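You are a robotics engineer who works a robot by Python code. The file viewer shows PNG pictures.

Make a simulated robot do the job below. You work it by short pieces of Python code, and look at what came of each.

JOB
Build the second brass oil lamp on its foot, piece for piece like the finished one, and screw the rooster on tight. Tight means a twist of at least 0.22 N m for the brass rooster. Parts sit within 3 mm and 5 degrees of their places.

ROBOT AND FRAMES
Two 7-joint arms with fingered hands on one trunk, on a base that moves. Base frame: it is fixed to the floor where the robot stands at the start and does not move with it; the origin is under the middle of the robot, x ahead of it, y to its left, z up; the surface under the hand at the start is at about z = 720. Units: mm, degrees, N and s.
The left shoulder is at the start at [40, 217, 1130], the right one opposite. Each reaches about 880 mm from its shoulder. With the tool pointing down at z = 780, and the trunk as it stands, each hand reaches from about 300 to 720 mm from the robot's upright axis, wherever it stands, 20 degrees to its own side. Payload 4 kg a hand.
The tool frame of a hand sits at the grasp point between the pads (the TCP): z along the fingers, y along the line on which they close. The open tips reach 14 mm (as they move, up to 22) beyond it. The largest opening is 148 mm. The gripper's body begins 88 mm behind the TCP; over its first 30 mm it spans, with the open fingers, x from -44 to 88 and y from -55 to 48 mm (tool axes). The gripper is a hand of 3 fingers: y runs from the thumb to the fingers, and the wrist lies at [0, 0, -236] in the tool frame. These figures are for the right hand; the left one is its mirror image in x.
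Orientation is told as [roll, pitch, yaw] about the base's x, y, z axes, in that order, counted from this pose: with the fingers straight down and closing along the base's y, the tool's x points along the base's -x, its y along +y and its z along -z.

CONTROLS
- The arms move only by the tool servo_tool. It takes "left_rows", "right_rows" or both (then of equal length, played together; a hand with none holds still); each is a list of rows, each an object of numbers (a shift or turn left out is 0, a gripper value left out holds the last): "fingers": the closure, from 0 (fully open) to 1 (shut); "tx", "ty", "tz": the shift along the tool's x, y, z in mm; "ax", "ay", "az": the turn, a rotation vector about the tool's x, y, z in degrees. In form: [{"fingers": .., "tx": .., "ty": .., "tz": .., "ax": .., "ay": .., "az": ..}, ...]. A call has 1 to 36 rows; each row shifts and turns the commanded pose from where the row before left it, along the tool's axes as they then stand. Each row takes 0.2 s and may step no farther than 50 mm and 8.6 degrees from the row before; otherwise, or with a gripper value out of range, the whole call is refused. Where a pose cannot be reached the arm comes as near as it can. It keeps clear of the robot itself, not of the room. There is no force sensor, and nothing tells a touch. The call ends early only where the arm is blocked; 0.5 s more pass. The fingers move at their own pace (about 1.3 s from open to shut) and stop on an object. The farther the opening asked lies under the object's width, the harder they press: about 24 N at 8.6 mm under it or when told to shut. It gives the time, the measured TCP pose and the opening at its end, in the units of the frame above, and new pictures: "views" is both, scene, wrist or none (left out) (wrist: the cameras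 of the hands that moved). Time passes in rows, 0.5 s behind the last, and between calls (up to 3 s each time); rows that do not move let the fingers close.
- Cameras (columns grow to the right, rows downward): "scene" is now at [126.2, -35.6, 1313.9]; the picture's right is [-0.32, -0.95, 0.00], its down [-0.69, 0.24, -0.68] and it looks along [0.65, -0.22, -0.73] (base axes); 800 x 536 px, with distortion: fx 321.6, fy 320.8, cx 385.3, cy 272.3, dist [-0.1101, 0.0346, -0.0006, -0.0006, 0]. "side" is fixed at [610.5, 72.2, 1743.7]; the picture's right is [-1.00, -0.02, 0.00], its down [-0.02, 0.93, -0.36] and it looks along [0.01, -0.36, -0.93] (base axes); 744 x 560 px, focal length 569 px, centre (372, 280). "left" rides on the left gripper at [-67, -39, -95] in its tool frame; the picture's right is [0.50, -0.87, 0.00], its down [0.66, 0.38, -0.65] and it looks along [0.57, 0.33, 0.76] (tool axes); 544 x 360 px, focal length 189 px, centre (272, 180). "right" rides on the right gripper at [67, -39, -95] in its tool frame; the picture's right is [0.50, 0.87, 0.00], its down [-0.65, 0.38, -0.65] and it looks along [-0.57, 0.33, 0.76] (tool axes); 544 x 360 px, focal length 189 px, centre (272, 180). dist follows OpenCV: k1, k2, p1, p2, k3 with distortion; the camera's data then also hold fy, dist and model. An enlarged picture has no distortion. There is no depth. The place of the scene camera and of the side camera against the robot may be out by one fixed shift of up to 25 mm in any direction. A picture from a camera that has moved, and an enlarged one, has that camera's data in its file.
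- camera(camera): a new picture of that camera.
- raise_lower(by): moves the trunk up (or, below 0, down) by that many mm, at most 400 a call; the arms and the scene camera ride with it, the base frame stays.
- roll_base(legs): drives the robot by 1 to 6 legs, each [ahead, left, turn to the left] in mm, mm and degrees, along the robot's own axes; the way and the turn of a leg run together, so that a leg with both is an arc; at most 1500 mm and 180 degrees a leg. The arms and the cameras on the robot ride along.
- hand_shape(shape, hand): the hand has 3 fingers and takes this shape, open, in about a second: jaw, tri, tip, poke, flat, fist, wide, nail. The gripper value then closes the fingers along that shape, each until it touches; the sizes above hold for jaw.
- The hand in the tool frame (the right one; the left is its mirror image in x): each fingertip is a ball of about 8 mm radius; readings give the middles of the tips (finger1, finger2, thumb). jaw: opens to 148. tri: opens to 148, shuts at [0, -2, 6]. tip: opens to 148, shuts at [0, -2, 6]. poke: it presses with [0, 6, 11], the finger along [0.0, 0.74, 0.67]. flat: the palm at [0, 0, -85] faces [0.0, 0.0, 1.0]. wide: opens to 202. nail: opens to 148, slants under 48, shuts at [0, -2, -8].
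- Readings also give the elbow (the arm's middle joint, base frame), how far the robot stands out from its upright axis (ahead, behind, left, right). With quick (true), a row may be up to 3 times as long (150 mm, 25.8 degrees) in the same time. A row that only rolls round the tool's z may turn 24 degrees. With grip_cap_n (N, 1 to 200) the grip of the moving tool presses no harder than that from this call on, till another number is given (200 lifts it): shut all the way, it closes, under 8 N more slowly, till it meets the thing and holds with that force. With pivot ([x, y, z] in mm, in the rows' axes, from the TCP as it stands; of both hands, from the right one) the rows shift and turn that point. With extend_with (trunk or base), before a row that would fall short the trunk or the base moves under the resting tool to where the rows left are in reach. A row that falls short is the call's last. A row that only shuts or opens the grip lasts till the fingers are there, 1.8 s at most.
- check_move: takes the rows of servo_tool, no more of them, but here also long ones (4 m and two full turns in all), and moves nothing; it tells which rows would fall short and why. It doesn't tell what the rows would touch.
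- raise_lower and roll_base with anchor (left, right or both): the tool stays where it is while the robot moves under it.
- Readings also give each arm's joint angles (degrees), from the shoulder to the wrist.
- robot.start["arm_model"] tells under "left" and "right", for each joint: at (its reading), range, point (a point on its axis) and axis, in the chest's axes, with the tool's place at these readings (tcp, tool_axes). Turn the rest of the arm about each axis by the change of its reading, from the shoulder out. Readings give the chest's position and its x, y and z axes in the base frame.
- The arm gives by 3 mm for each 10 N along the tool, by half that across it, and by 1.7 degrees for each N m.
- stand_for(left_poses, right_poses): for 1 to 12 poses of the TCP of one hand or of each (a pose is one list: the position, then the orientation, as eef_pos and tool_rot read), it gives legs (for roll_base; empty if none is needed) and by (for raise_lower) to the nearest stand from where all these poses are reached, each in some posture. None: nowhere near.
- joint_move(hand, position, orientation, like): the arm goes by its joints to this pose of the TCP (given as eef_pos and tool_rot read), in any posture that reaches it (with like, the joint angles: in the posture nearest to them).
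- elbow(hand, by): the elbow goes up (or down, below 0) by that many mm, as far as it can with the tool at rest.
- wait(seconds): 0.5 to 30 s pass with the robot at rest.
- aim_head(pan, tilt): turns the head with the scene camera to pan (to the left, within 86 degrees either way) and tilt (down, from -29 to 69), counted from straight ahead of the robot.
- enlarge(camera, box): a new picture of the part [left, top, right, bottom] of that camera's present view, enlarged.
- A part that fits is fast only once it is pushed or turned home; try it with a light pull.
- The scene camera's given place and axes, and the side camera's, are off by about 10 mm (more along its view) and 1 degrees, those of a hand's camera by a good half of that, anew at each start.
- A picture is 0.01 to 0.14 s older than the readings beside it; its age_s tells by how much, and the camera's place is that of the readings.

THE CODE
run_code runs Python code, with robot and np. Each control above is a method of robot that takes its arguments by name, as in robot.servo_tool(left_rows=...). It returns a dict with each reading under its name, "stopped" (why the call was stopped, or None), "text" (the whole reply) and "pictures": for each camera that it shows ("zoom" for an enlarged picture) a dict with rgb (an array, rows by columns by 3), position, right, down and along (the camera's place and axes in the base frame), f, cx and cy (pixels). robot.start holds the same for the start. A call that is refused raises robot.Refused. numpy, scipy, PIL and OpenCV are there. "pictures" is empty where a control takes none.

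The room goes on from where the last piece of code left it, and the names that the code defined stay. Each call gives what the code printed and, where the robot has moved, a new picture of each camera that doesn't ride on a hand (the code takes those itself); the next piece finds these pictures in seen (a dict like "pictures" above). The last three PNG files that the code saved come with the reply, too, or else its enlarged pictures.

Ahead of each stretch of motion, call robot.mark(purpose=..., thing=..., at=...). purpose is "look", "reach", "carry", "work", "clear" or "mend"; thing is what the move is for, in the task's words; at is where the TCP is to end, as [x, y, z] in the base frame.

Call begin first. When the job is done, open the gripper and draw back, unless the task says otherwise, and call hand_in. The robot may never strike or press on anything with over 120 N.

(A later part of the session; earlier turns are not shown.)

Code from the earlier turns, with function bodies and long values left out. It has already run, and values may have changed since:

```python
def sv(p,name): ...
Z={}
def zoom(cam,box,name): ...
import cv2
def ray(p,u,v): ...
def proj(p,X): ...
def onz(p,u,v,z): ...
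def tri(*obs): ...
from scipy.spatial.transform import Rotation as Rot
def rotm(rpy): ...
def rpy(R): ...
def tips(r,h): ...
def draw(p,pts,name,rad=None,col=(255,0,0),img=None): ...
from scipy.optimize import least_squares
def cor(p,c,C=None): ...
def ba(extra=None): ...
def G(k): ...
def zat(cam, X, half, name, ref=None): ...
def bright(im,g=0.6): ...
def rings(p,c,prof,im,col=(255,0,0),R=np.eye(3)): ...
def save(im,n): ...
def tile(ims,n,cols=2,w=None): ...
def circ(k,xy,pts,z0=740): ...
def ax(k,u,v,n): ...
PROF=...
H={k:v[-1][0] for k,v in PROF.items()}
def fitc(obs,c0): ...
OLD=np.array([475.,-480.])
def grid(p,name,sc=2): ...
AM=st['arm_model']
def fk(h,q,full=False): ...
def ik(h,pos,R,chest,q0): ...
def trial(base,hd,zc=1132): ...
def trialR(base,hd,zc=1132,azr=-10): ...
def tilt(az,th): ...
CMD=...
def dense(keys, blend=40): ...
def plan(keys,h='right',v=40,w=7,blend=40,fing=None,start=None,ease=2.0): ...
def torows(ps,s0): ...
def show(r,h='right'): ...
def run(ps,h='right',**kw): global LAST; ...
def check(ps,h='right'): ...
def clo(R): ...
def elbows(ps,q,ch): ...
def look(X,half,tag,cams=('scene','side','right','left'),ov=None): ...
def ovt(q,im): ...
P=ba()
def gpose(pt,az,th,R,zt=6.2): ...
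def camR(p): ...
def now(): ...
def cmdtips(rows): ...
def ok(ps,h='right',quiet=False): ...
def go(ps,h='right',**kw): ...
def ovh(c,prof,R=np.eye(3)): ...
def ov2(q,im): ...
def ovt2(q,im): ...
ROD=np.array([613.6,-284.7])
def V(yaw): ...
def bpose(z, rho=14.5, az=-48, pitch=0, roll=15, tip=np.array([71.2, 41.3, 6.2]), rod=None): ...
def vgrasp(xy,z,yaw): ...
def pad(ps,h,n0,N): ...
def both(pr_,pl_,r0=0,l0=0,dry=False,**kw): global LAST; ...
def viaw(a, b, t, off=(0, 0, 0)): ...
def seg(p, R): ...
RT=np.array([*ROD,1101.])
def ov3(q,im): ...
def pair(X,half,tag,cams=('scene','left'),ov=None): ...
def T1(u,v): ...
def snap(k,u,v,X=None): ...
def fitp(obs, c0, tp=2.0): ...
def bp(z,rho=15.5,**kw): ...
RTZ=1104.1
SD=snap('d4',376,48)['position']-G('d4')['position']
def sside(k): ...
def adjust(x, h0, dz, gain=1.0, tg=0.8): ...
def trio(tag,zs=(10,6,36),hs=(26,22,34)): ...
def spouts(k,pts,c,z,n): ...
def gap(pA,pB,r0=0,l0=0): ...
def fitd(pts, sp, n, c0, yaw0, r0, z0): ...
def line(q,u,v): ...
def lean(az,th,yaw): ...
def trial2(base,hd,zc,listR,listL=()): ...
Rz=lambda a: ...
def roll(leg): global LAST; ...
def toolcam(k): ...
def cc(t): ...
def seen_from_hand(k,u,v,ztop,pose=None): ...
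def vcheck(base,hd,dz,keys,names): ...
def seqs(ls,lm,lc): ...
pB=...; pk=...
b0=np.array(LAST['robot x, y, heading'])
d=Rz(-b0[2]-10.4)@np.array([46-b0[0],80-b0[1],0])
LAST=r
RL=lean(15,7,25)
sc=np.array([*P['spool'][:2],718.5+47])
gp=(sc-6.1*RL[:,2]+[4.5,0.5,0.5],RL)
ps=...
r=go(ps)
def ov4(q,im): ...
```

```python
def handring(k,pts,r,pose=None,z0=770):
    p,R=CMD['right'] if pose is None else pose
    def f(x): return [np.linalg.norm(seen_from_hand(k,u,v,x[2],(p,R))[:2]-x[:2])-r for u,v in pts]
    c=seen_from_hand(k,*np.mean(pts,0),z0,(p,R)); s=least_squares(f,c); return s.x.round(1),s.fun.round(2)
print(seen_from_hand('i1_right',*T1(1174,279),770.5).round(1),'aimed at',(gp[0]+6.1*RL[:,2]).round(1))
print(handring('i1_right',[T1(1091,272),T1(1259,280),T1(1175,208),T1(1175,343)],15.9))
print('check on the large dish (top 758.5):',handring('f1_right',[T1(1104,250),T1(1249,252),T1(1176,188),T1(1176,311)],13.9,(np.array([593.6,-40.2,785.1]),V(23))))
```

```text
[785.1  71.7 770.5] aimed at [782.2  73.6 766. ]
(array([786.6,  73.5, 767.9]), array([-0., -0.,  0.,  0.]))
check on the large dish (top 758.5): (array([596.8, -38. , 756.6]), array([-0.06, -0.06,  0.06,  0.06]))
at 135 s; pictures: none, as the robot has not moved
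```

```python
gp=(gp[0]+[2.8,-1.7,0.5],RL)
ps=plan([(gp[0]-18*RL[:,2],RL),gp],v=[6,9],blend=4); p,R,_=ps[-1]; ps+=[(p,R,None),(p,R,1.0),(p,R,None)]
r=go(ps,grip_cap_n=12)
Q=look(sc+[0,0,-12],45,'i2',cams=('scene','right'))
```

```text
t 138.3 stopped None pos [780.4  72.9 773.2] err [-3.9  1.2  0.6] roterr [0.42 0.08 0.38] open 26.6
  tips [[18.2, 10.8, 5.4], [-15.6, 10.0, 5.4], [0.7, -19.7, 6.4]] q [83.9, 28.5, -106.0, 47.4, -106.2, 78.0, 86.7] elbow [539.7, -95.7, 1087.7] chest [48.0, 82.9, 1131.6]
at 138 s; pictures: scene, side, t1.png
```

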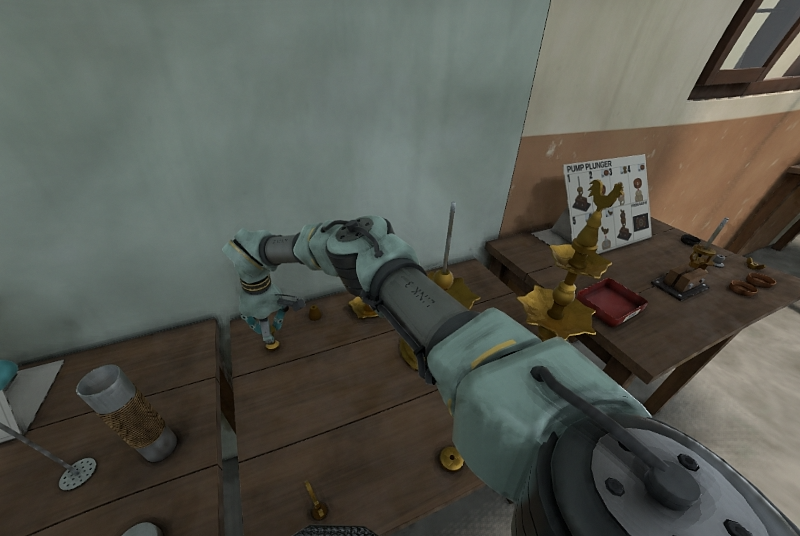

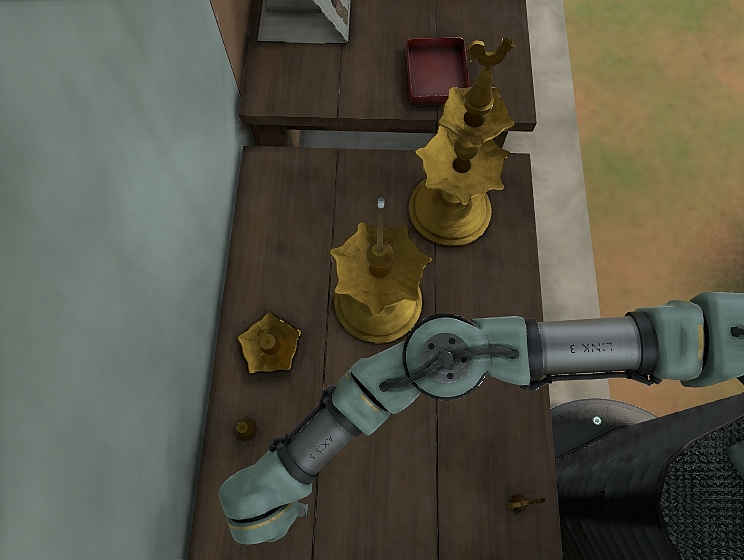

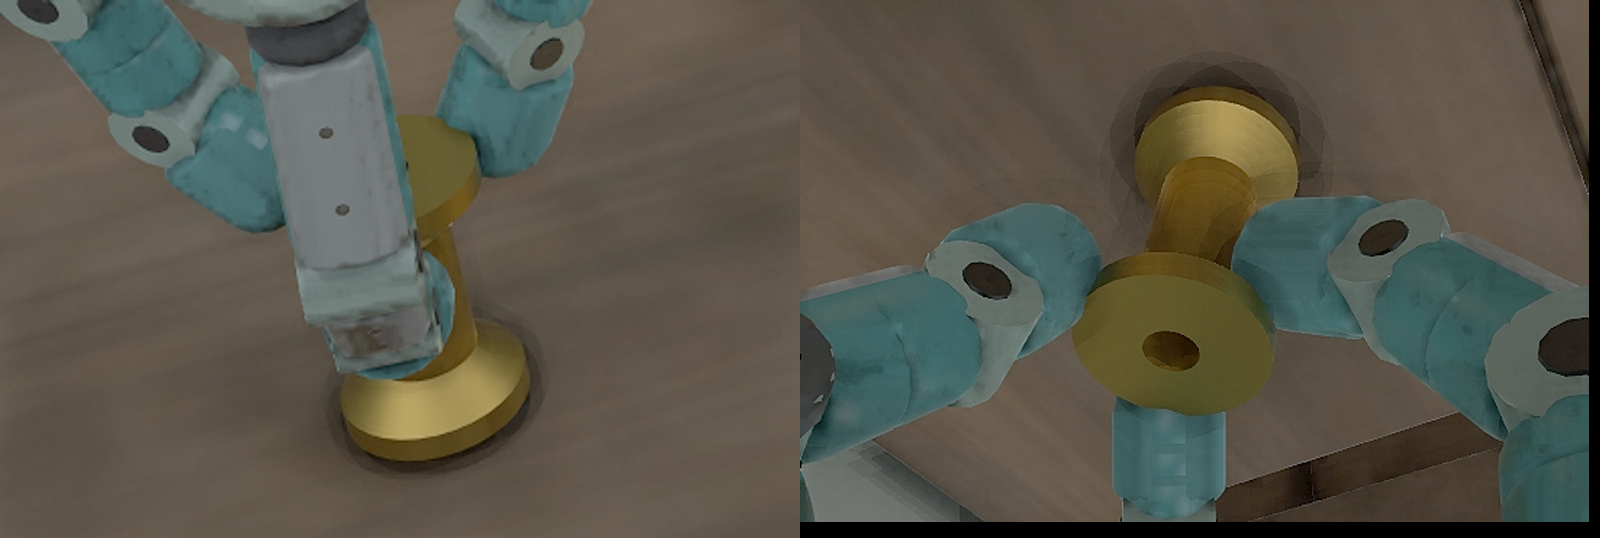

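```python
print(CMD['right'][0], rpy(CMD['right'][1]))
print(PROF.keys(), H, P)
print(LAST['text'])
```

```text
[784.31311342  71.68205354 772.55453153] [-1.22143631 -6.89313415 25.07356574]
dict_keys(['hat', 'vase', 'big', 'ball', 'spool', 'small', 'disc', 'cone']) {'hat': 30, 'vase': 66, 'big': 40, 'ball': 36, 'spool': 52, 'small': 36, 'disc': 16, 'cone': 34} {'cone': array([836.61201913, -47.36781837, 751.28414306]), 'ball': array([752.1287671,  -3.0975395, 754.1362116]), 'spool': array([777.73118557,  73.07446039, 770.09035572]), 'vase': array([ 463.58772446, -204.4869407 ,  784.49072465]), 'disc': array([ 365.69004946, -179.31670391,  734.55615017]), 'hat': array([363.23935841, -85.06046468, 749.14290582]), 'big': array([594.35627481, -39.42070157, 758.48815112]), 'small': array([ 806.79190243, -194.14786484,  753.44113779]), 'rodtop': array([ 613.57755977, -284.7236177 , 1100.96713069]), 'rodbase': array([ 613.54176708, -284.65658236,  778.25472255]), 'hat2': array([ 446.96049711, -125.99885541,  749.43663151])}
time: 138.3
left_eef_pos: [478.5, 360.9, 1129.1]
left_tool_rot: [-105.4, 14.3, 71.7]
left_opening: 147.5
left_shape: jaw
left_fingertips: [[-71.1, 41.5, 5.9], [70.8, 40.8, 6.2], [-0.4, -82.5, 6.1]]
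left_joint angles: [26.4, 16.0, -12.4, 138.2, -160.7, 57.4, 6.0]
left_elbow: [116.0, 460.4, 826.9]
right_eef_pos: [780.4, 72.9, 773.2]
right_tool_rot: [-0.8, -7.0, 25.4]
right_opening: 26.6
right_shape: jaw
right_fingertips: [[18.2, 10.8, 5.4], [-15.6, 10.0, 5.4], [0.7, -19.7, 6.4]]
right_joint angles: [83.9, 28.5, -106.0, 47.4, -106.2, 78.0, 86.7]
right_elbow: [539.7, -95.7, 1087.7]
right joints allow a turn about the tool's z of: [90.0, -260.0]
trunk travel left (down, up): [-300.0, 205.0]
robot x, y, heading: [47.5, 79.9, 24.7]
stands out: [719.0, 276.0, 375.0, 436.0]
chest position: [48.0, 82.9, 1131.6]
chest axes: [[0.9087, 0.4175, -0.0035], [-0.4175, 0.9087, 0.0004], [0.0033, 0.0011, 1.0]]
head pan, tilt: [-48.1, 36.1]
at 138 s; pictures: none, as the robot has not moved
```

```python
p0,R0=CMD['right']
Rs=Rz(-15)@R0
tgt=np.array([RT[0]+4.5,RT[1]-0.5,RTZ+12+54])
keys=[(p0+[-4,-4,70],R0),(np.array([690,-130,1130.]),Rz(-9)@R0),(tgt+[8,22,22],Rs),(tgt,Rs)]
ps=plan(keys,v=[25,42,36,14],blend=45)
print(len(ps)); 
down=[(tgt-[0,0,z],Rs,None) for z in (40,80,120,146)]
print(ok(ps[::2]+[ps[-1]]+down))
```

```text
21
every row is in reach
True
at 138 s; pictures: scene, side
```

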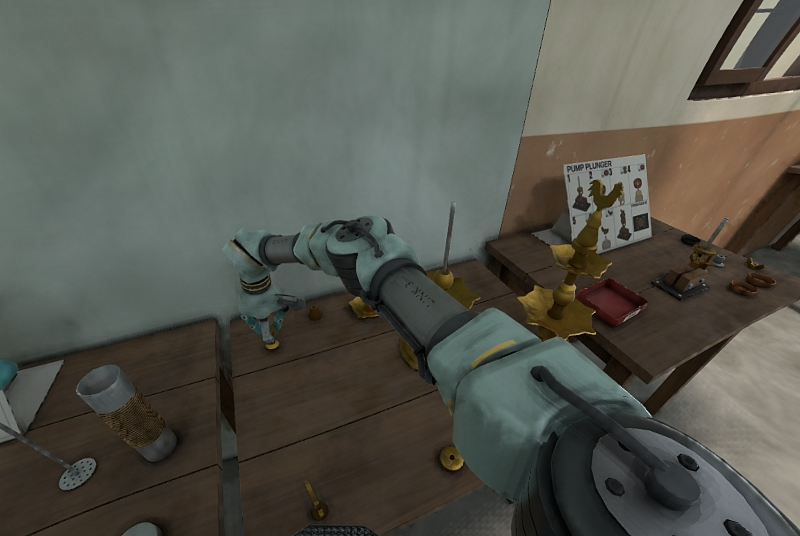

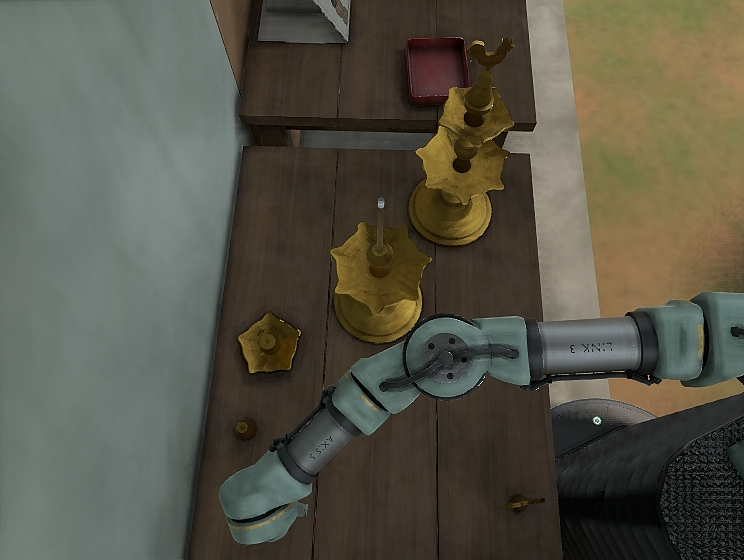

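```python
def sim(ps,h='right',step=2):
    q=np.array(LAST[h+'_joint angles']); ch=(np.array(LAST['chest position']),LAST['robot x, y, heading'][2])
    for p,R,f in ps[::step]+[ps[-1]]:
        q,e,pts=ik(h,p,R,ch,q)
        chain=np.vstack([pts[1],pts[3],pts[5],p]); S=np.vstack([np.linspace(chain[i],chain[i+1],15) for i in range(2)])
        def d(xy,top): 
            dz=np.maximum(S[:,2]-top,0); return np.sqrt(((S[:,:2]-xy)**2).sum(1)+dz**2).min()
        print(p.round(0),'e',round(e,1),'q',q.round(0),'elb',pts[3].round(0),'rod',round(d(RT[:2],1101)),'old',round(d(np.array(OLD[:2]),1180)))
sim(ps)
```

```text
[784.  71. 778.] e 0.0 q [  84.   28. -106.   45. -106.   79.   85.] elb [ 535.  -89. 1088.] rod 211 old 389
[781.  68. 820.] e 0.0 q [  89.   30. -107.   50. -106.   83.   86.] elb [ 537. -105. 1116.] rod 196 old 376
[769.  44. 877.] e 0.0 q [  96.   36. -109.   61. -108.   88.   89.] elb [ 534. -145. 1155.] rod 170 old 340
[749.  -0. 941.] e 0.0 q [ 105.   44. -111.   71. -109.   95.   89.] elb [ 518. -197. 1194.] rod 159 old 287
[ 729.  -44. 1005.] e 0.0 q [ 115.   50. -113.   77. -110.  103.   87.] elb [ 495. -238. 1228.] rod 173 old 248
[ 709.  -88. 1069.] e 0.0 q [ 126.   54. -116.   79. -112.  112.   81.] elb [ 469. -269. 1257.] rod 200 old 225
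[ 687. -136. 1128.] e 0.0 q [ 137.   57. -122.   78. -115.  122.   73.] elb [ 440. -294. 1282.] rod 235 old 215
[ 661. -191. 1158.] e 0.0 q [ 148.   61. -128.   78. -119.  130.   66.] elb [ 409. -326. 1289.] rod 257 old 200
[ 633. -249. 1183.] e 0.0 q [ 161.   63. -138.   78. -124.  138.   57.] elb [ 377. -353. 1294.] rod 283 old 197
[ 621. -276. 1179.] e 0.0 q [ 167.   66. -143.   79. -127.  141.   53.] elb [ 363. -369. 1285.] rod 285 old 189
[ 618. -285. 1170.] e 0.0 q [ 167.   69. -141.   80. -131.  143.   51.] elb [ 362. -377. 1271.] rod 278 old 178
[ 618. -285. 1170.] e 0.0 q [ 167.   69. -141.   80. -131.  143.   51.] elb [ 362. -377. 1271.] rod 278 old 178
at 138 s; pictures: none, as the robot has not moved
```

```python
keys=[(p0+[-8,-4,110],R0),(np.array([705,-85,1135.]),Rz(-8)@R0),(tgt+[8,22,22],Rs),(tgt,Rs)]
ps=plan(keys,v=[30,42,38,14],blend=55)
robot.mark(purpose='carry',thing='spool-shaped brass piece',at=[float(x) for x in tgt.round(0)])
r=go(ps,views='none')
Q=look(RT+[0,0,30],45,'s1',cams=('scene','side','right'))
```

```text
t 143.9 stopped None pos [ 617.  -287.9 1169.1] err [-1.1 -2.7 -1. ] roterr [-0.98 -6.92 25.43] open 21.1
  tips [[15.1, 7.5, 3.8], [-9.5, 6.7, 3.3], [-0.6, -12.3, 2.6]] q [164.0, 71.3, -134.6, 81.2, -139.4, 149.9, 46.2] elbow [369.5, -382.9, 1256.1] chest [49.1, 81.2, 1133.0]
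at 144 s; pictures: scene, side, t1.png
```

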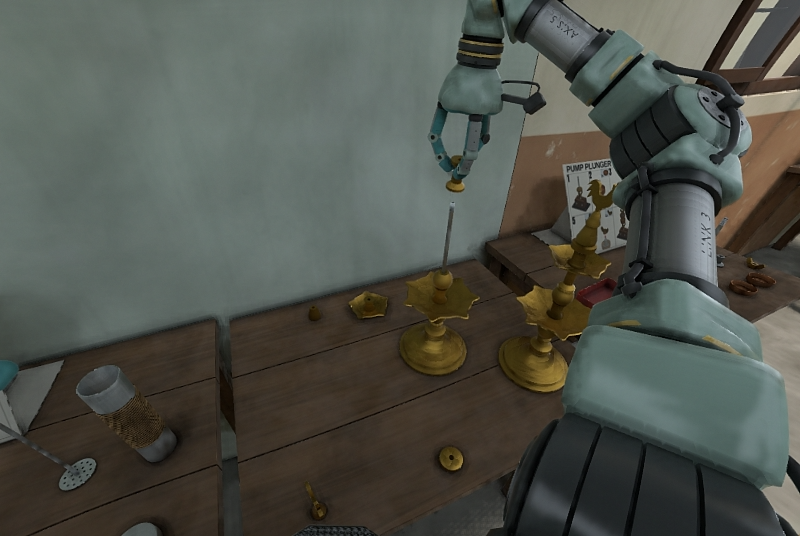

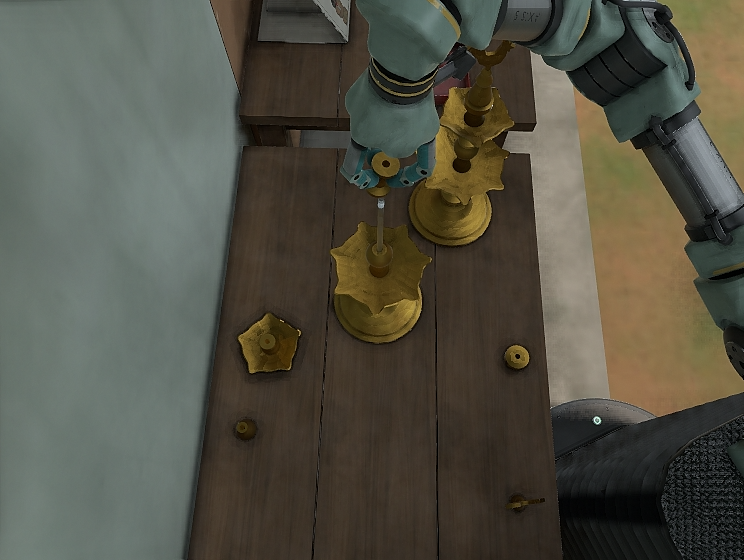

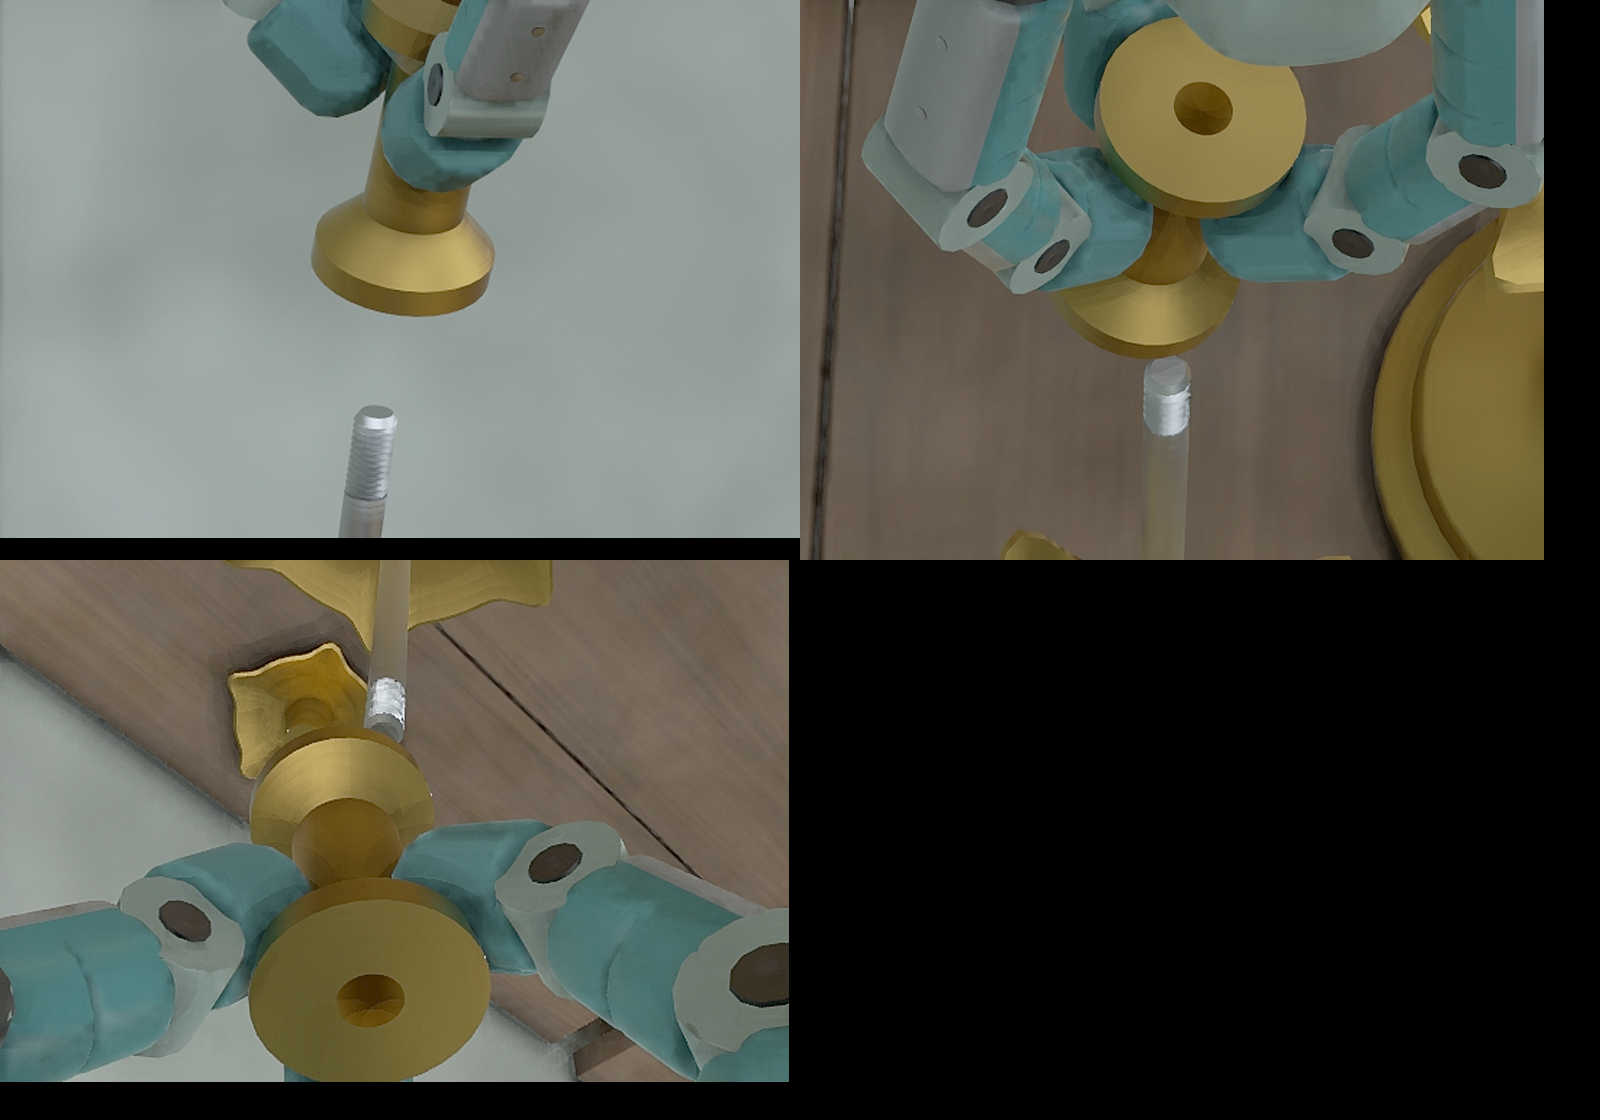

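```python
R0=np.diag([-1.,1,-1]); show(LAST)
print(AM['right']['range'], SD)
qs=snap('s1_scene',376,412); qd=snap('s1_side',1167-800,374)
print((qs['position']-G('s1_scene')['position']).round(1),(qd['position']-G('s1_side')['position']).round(1))
save(cv2.resize(bright(Z['s1_scene']['rgb'])[0:440,220:620],None,fx=2,fy=2,interpolation=cv2.INTER_CUBIC),'a.png')
save(cv2.resize(bright(Z['s1_side']['rgb'])[0:450,200:560],None,fx=2,fy=2,interpolation=cv2.INTER_CUBIC),'b.png')
save(cv2.resize(bright(Z['s1_right']['rgb'])[60:360,120:400],None,fx=3,fy=3,interpolation=cv2.INTER_CUBIC),'c.png')
```

```text
t 143.9 stopped None pos [ 617.  -287.9 1169.1] err [-1.1 -2.7 -1. ] roterr [0.51 0.09 0.49] open 21.1
  tips [[15.1, 7.5, 3.8], [-9.5, 6.7, 3.3], [-0.6, -12.3, 2.6]] q [164.0, 71.3, -134.6, 81.2, -139.4, 149.9, 46.2] elbow [369.5, -382.9, 1256.1] chest [49.1, 81.2, 1133.0]
[[-66.0, 170.0], [-23.0, 147.0], [-147.0, 147.0], [2.0, 144.0], [-164.0, 164.0], [-164.0, 164.0], [-172.0, 172.0]] [-0.08935846  0.08125573 -0.04452648]
[-1.1  1.  -3.3] [-0.3 -0.3  0.2]
at 144 s; pictures: a.png, b.png, c.png
```

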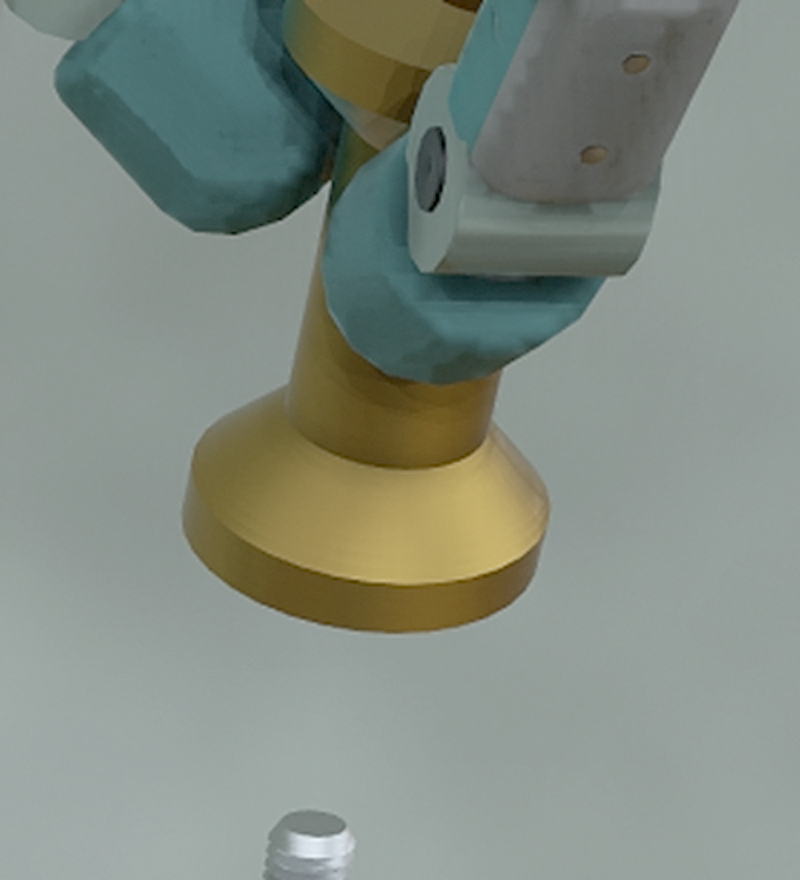

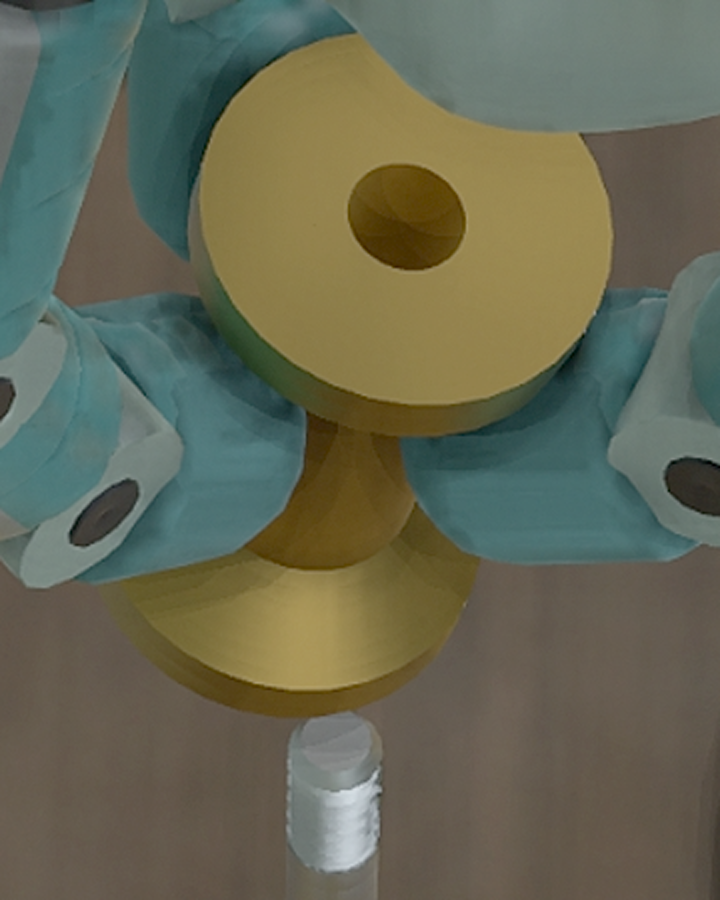

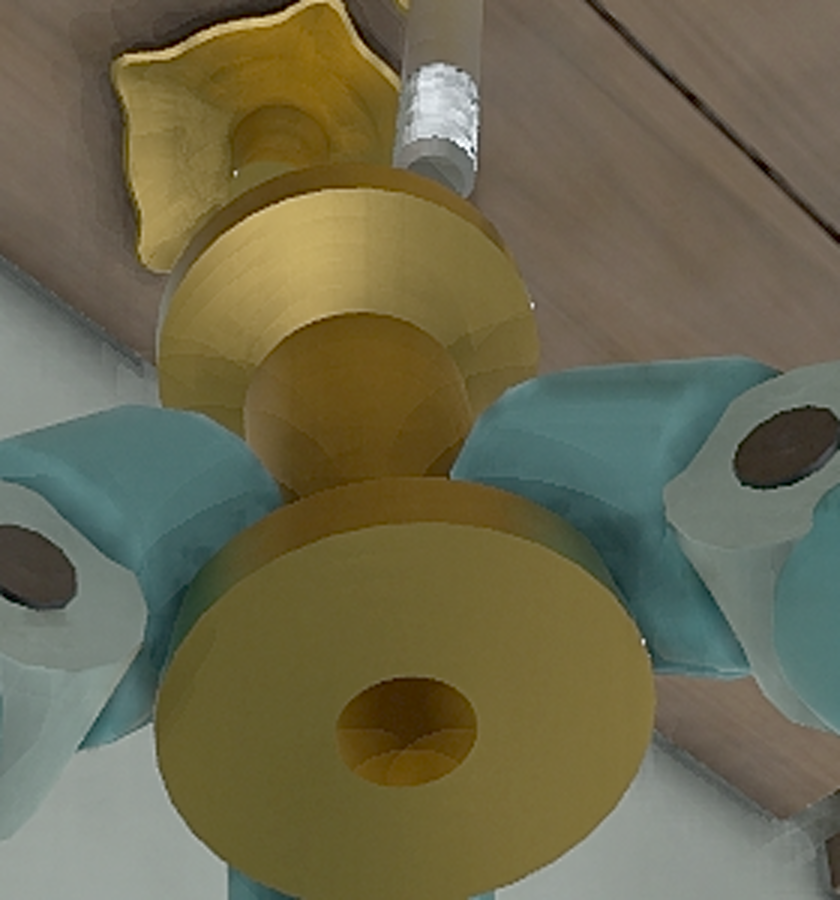

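```python
A=lambda u,v:(u/2+220-.25,v/2-.25); B=lambda u,v:(u/2+200-.25,v/2-.25)
qs=snap('s1_scene',*A(311,824)); qd=snap('s1_side',*B(336,745))
obs=[(qs,*A(*p),0,16) for p in [(183,515),(400,632),(500,608)]]+[(qs,*A(*p),4.5,16) for p in [(192,470),(260,551),(400,584),(500,565),(549,510)]]+[(qs,*A(400,469),11.5,9)]+[(qs,*A(*p),47.5,16) for p in [(340,100),(400,121)]]+[(qs,*A(420,67),52,16)]
obs+=[(qd,*B(407,217),52,0)]+[(qd,*B(*p),52,16) for p in [(200,200),(611,240),(430,405)]]+[(qd,*B(*p),4.5,16) for p in [(310,691),(170,630),(440,640)]]+[(qd,*B(300,718),0,16),(qd,*B(320,570),11.5,9)]
x=fitp(obs,RT+[0,0,26],tp=20)
Rm=Rot.from_rotvec(np.radians([x[3],x[4],0])).as_matrix()
ims=[rings(q,x[:3],PROF['spool'],bright(q['rgb']),R=Rm) for q in (qs,qd)]
tile(ims,'t1.png')
```

```text
bottom - rod tip [ 5.5  -5.23 25.02] tilt [ -2.96 -10.73] sd [0.16 0.11 0.09 0.16 0.2 ] res [-0.   0.4 -0.6 -0.2 -0.1 -1.2 -2.2 -2.3 -1.   4.1  2.6  0.2  0.4  1.5
 -0.4 -1.3 -2.1  0.4 -4.9  2.3  1.3 -0.5 -0.1 -0.5]
at 144 s; pictures: t1.png
```

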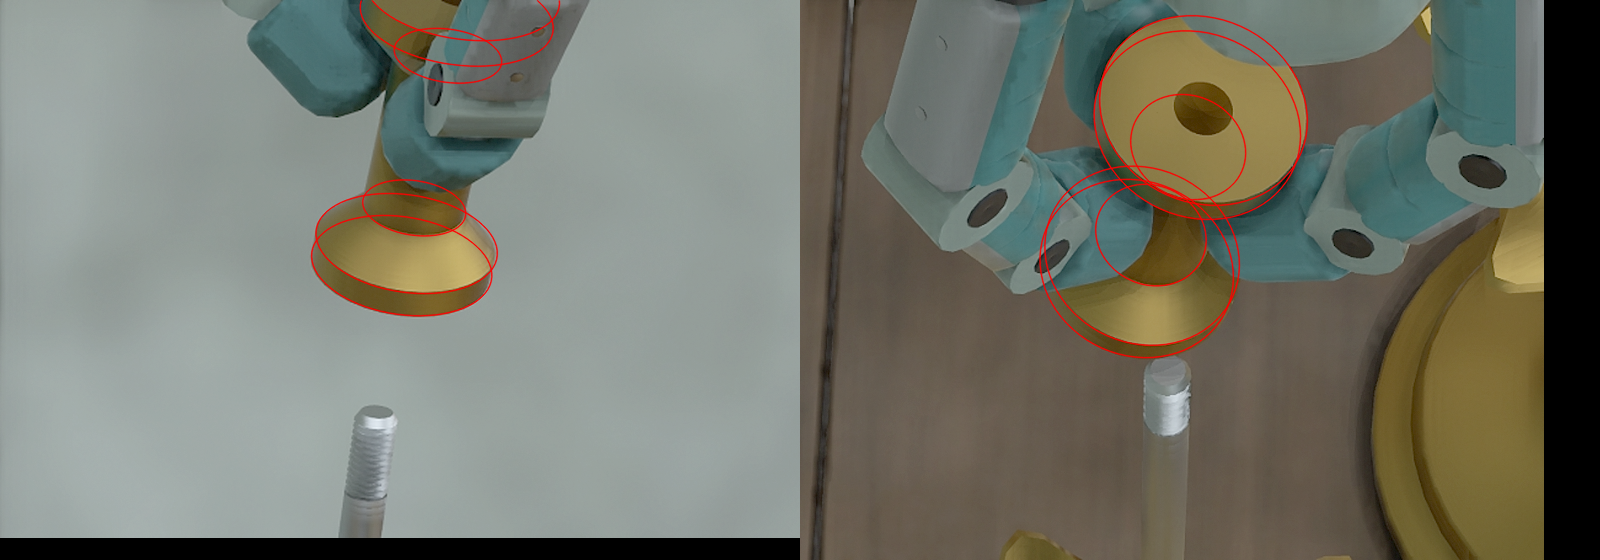

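```python
p1,R1=adjust(x,40,-15,gain=0.9,tg=0.95); print(p1,rpy(R1))
ps=plan([(p1,R1)],v=8,w=3)
print(len(ps),ok(ps+[(p1-[0,0,z],R1,None) for z in (40,80,120,135)]))
sim(ps+[(p1-[0,0,z],R1,None) for z in (40,80,120,135)],step=2)
```

```text
[ 620.22293426 -282.44464792 1154.42111965] [3.3171873  2.65805252 9.90519305]
every row is in reach
6 True
[ 618. -285. 1169.] e 0.0 q [ 162.   70. -134.   80. -139.  150.   47.] elb [ 370. -379. 1262.] rod 271 old 167
[ 619. -284. 1162.] e 0.0 q [ 160.   68. -135.   76. -136.  151.   44.] elb [ 377. -371. 1268.] rod 265 old 171
[ 620. -283. 1155.] e 0.0 q [ 157.   66. -137.   71. -134.  152.   40.] elb [ 386. -361. 1274.] rod 258 old 176
[ 620. -282. 1114.] e 0.0 q [ 153.   71. -134.   76. -133.  148.   46.] elb [ 387. -374. 1244.] rod 225 old 150
[ 620. -282. 1034.] e 0.0 q [ 144.   79. -130.   85. -128.  135.   59.] elb [ 383. -393. 1195.] rod 159 old 119
[ 620. -282. 1019.] e 0.0 q [ 143.   80. -130.   86. -127.  132.   61.] elb [ 382. -395. 1187.] rod 147 old 116
at 144 s; pictures: scene, side
```

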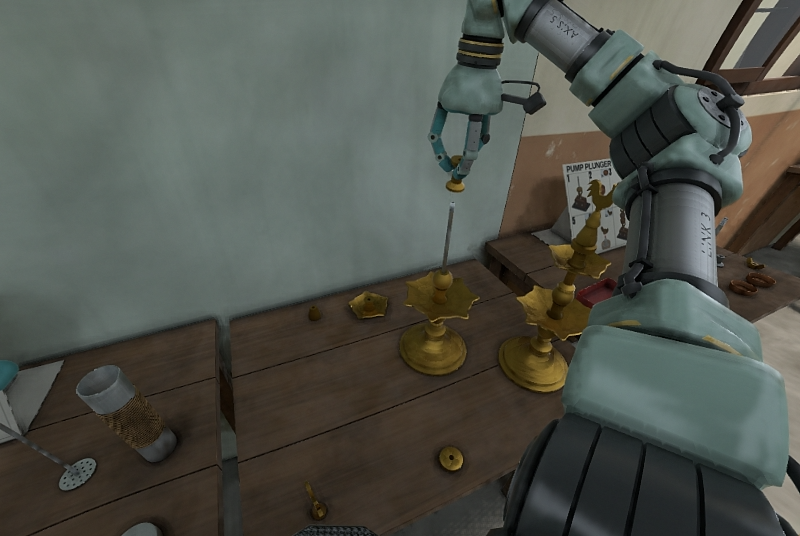

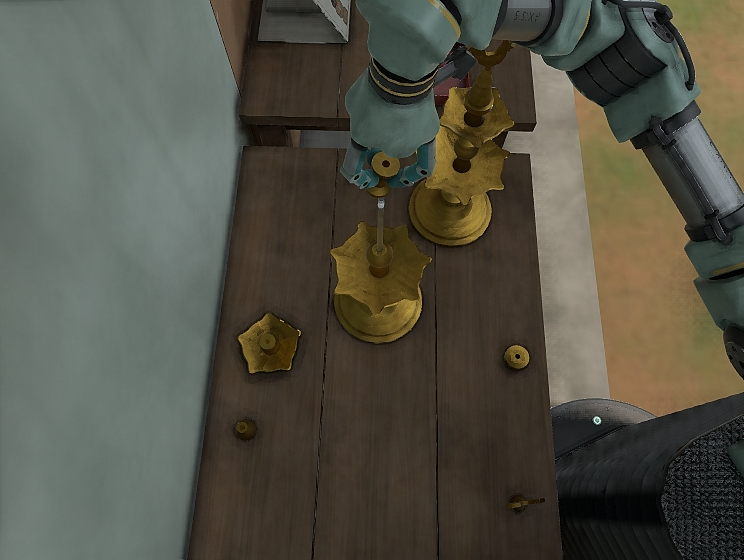

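```python
def ikz(h,pos,R,ez,q0,chest=None):
    cp,hd=(np.array(LAST['chest position']),LAST['robot x, y, heading'][2]) if chest is None else chest
    Rc=Rz(hd); p=Rc.T@(np.array(pos)-cp); Rr=Rc.T@R; rg=np.array(AM[h]['range'])
    def f(q):
        t,Rt,pts=fk(h,q,True); return np.concatenate([t-p,Rot.from_matrix(Rt@Rr.T).as_rotvec()*300,[(pts[3,2]+cp[2]-ez)*0.1],(q-q0)*0.002])
    s=least_squares(f,np.clip(q0,rg[:,0]+4,rg[:,1]-4),bounds=(rg[:,0]+3,rg[:,1]-3)); t,Rt,pts=fk(h,s.x,True)
    return s.x,np.linalg.norm(s.fun[:6]),(pts@Rc.T+cp)
q=np.array(LAST['right_joint angles'])
for ez in (1275,1300,1325,1350,1375):
    qq,e,pts=ikz('right',p1,R1,ez,q); print(ez,qq.round(0),round(e,1),pts[3].round(0))
    q2=qq
    for z in (45,90,130): q2,e,pts=ik('right',p1-[0,0,z],R1,(np.array(LAST['chest position']),24.7),q2)
    print('    ->',q2.round(0),pts[3].round(0),round(np.linalg.norm(pts[3,:2]-OLD[:2])))
```

```text
1275 [ 156.   66. -137.   70. -134.  152.   39.] 0.0 [ 387. -359. 1275.]
    -> [ 142.   80. -129.   85. -128.  134.   60.] [ 382. -394. 1189.] 126
1300 [ 160.   64. -144.   70. -126.  146.   43.] 0.1 [ 382. -357. 1285.]
    -> [ 149.   79. -137.   85. -124.  130.   62.] [ 380. -394. 1198.] 128
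1325 [ 159.   64. -144.   70. -126.  146.   43.] 0.4 [ 382. -357. 1286.]
    -> [ 149.   79. -137.   85. -124.  130.   62.] [ 380. -394. 1198.] 128
1350 [ 159.   64. -144.   70. -126.  146.   43.] 0.6 [ 382. -357. 1286.]
    -> [ 149.   79. -137.   85. -124.  130.   62.] [ 380. -394. 1198.] 128
1375 [ 159.   64. -144.   70. -126.  146.   43.] 0.8 [ 382. -357. 1286.]
    -> [ 149.   79. -137.   85. -124.  130.   62.] [ 380. -394. 1198.] 128
at 144 s; pictures: none, as the robot has not moved
```

```python
robot.mark(purpose='carry',thing='spool-shaped brass piece',at=[float(x) for x in p1.round(0)])
r=go(ps,views='none')
def two(tag,zs=22,hs=34,zd=22,hd=30):
    a=zat('scene',RT+[0,0,zs],hs,tag+'_scene'); b=zat('side',RT+[0,0,zd],hd,tag+'_side')
    save(cv2.resize(bright(a['rgb'])[:,150:650],None,fx=2,fy=2,interpolation=cv2.INTER_CUBIC),'a.png')
    save(cv2.resize(bright(b['rgb'])[:,150:600],None,fx=2,fy=2,interpolation=cv2.INTER_CUBIC),'b.png')
A=lambda u,v:(u/2+150-.25,v/2-.25); B=A
two('s2',26,42,30,34)
```

```text
t 145.6 stopped None pos [ 620.8 -284.9 1152.7] err [ 0.6 -2.5 -1.7] roterr [0.55 0.24 0.27] open 21.1
  tips [[15.1, 7.5, 3.8], [-9.5, 6.7, 3.3], [-0.6, -12.3, 2.6]] q [157.5, 66.9, -138.0, 70.8, -133.6, 152.5, 39.1] elbow [386.5, -364.2, 1271.5] chest [49.2, 81.2, 1133.1]
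at 146 s; pictures: scene, side, a.png, b.png
```

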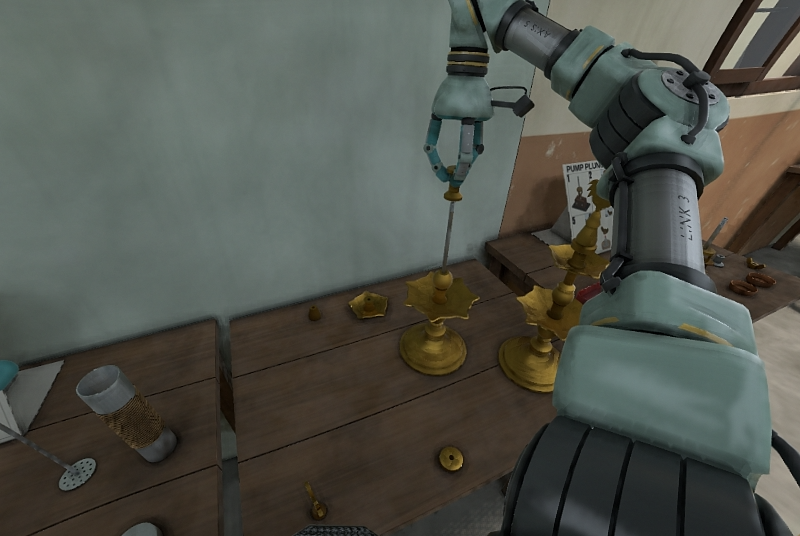

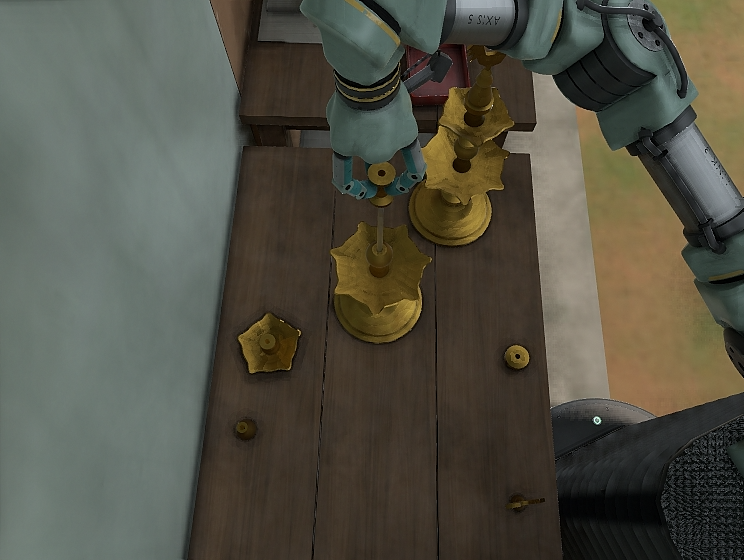

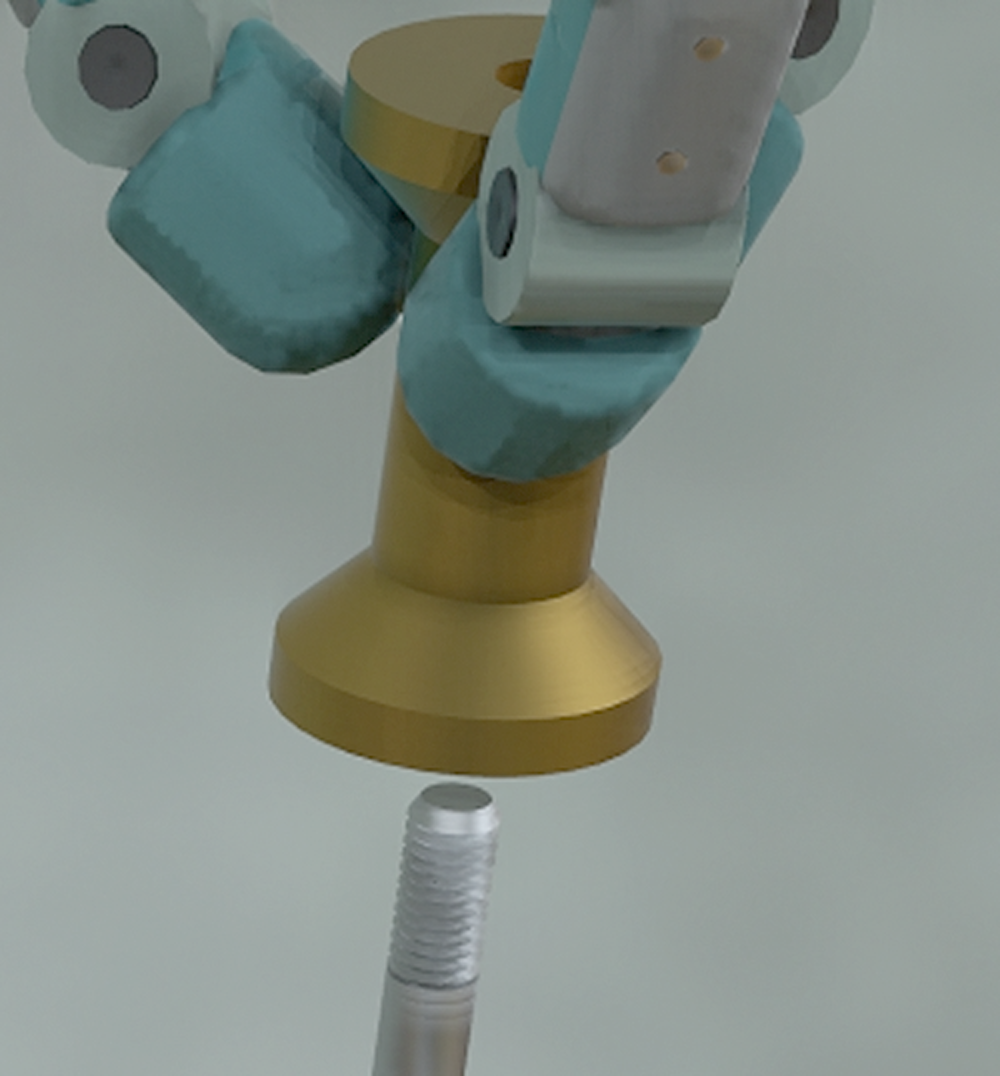

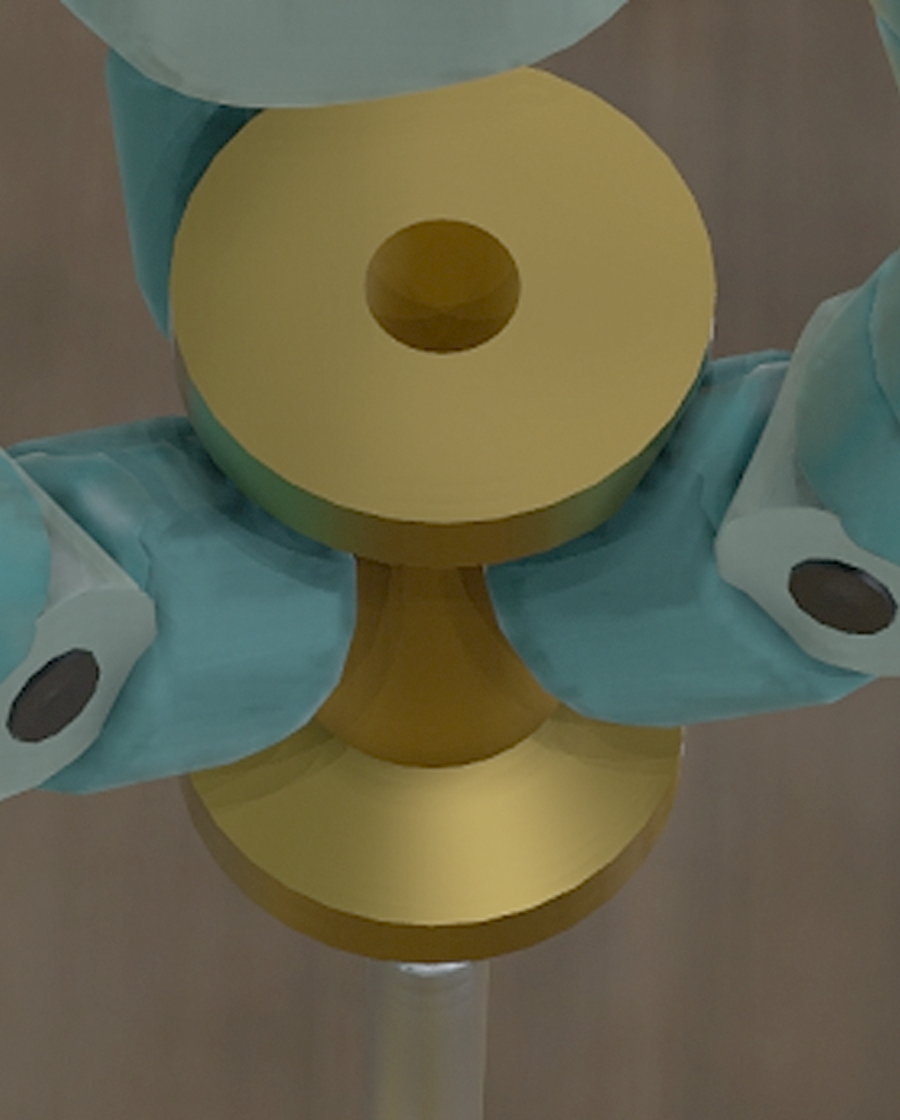

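```python
SD=qd['position']-G('s1_side')['position']
qs=snap('s2_scene',*A(457,797)); qd=sside('s2_side')
obs=[(qs,*A(*p),0,16) for p in [(270,690),(360,755),(500,777),(600,762)]]+[(qs,*A(*p),4.5,16) for p in [(276,635),(360,697),(500,720),(600,707),(661,660)]]+[(qs,*A(500,604),11.5,9)]+[(qs,*A(*p),47.5,16) for p in [(400,180),(460,194)]]+[(qs,*A(*p),52,16) for p in [(348,70),(460,134),(480,16)]]
obs+=[(qd,*B(443,286),52,0)]+[(qd,*B(*p),52,16) for p in [(171,290),(716,290),(440,524)]]+[(qd,*B(*p),4.5,16) for p in [(430,925),(250,860),(620,858)]]+[(qd,*B(430,963),0,16),(qd,*B(435,768),11.5,9)]
x=fitp(obs,RT+[0,0,10],tp=20)
Rm=Rot.from_rotvec(np.radians([x[3],x[4],0])).as_matrix()
ims=[rings(q,RT,[(0,3),(-16.5,4),(-30,4),(-40,4)],rings(q,x[:3],PROF['spool']+[(0,5.5)],bright(q['rgb']),R=Rm),col=(0,0,255)) for q in (qs,qd)]
tile(ims,'t1.png')
```

```text
bottom - rod tip [ 1.09 -0.    8.69] tilt [ 0.1  -0.77] sd [0.18 0.11 0.08 0.15 0.22] res [ 0.3 -0.1 -0.1 -0.7  0.2 -1.7 -2.3 -3.1 -2.5 -1.9  3.6  1.8  1.2  1.6
 -3.8 -0.1  2.  -0.9 -0.5 -1.7 -0.7 -2.1  2.7  0.3 -0.9  0.  -0. ]
at 146 s; pictures: t1.png
```

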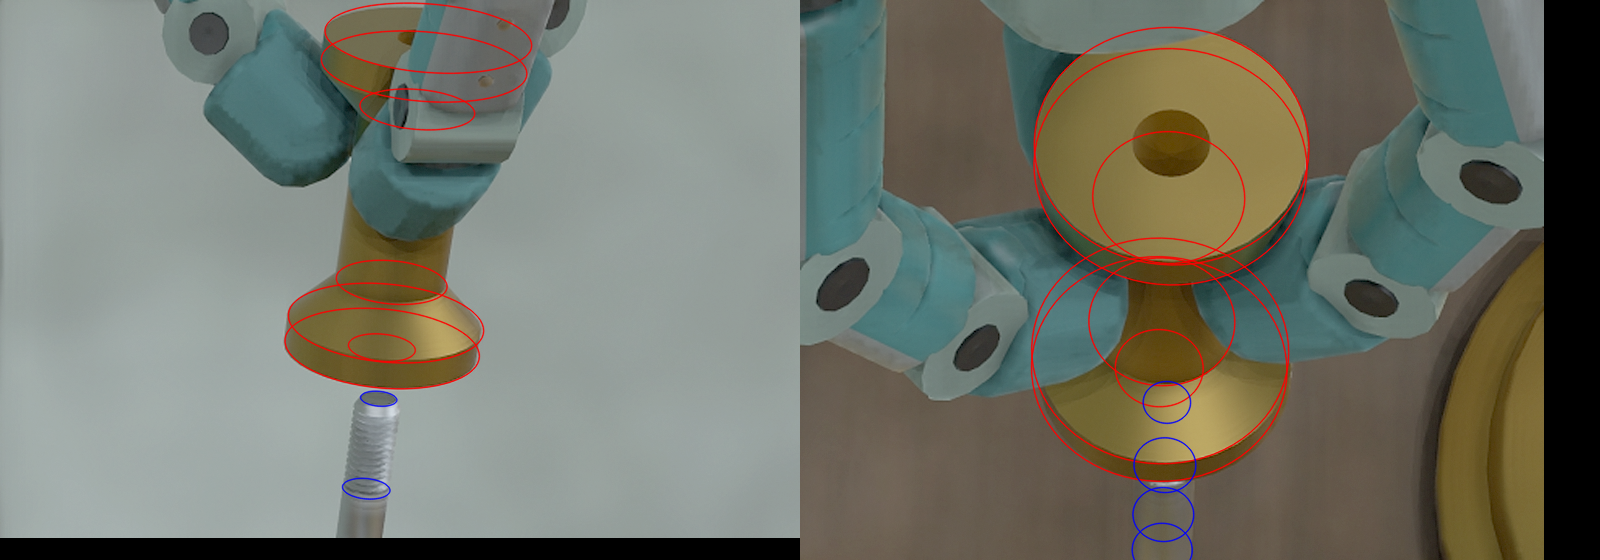

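```python
x[0]-=0.3
p2,R2=adjust(x,40,-4,gain=1.0,tg=0.7)
robot.mark(purpose='carry',thing='spool-shaped brass piece',at=[float(p2[0].round(0)),float(p2[1].round(0)),1026.])
ps=plan([(p2,R2),(p2-[0,0,14],R2),(p2-[0,0,60],R2)],v=[3,3,9],w=2,blend=2)
print(len(ps)); r=go(ps,views='none')
Q=look(RT+[0,0,-20],50,'s3',cams=('scene','side'))
```

```text
14
t 149.0 stopped None pos [ 619.8 -283.4 1087.3] err [-0.  -1.  -3.1] roterr [0.3  0.36 0.27] open 21.4
  tips [[15.1, 7.5, 3.8], [-9.5, 6.7, 3.3], [0.2, -14.0, 2.8]] q [150.2, 74.4, -131.7, 79.1, -132.8, 145.5, 49.1] elbow [386.7, -382.8, 1224.2] chest [48.9, 80.8, 1133.1]
at 149 s; pictures: scene, side, t1.png
```

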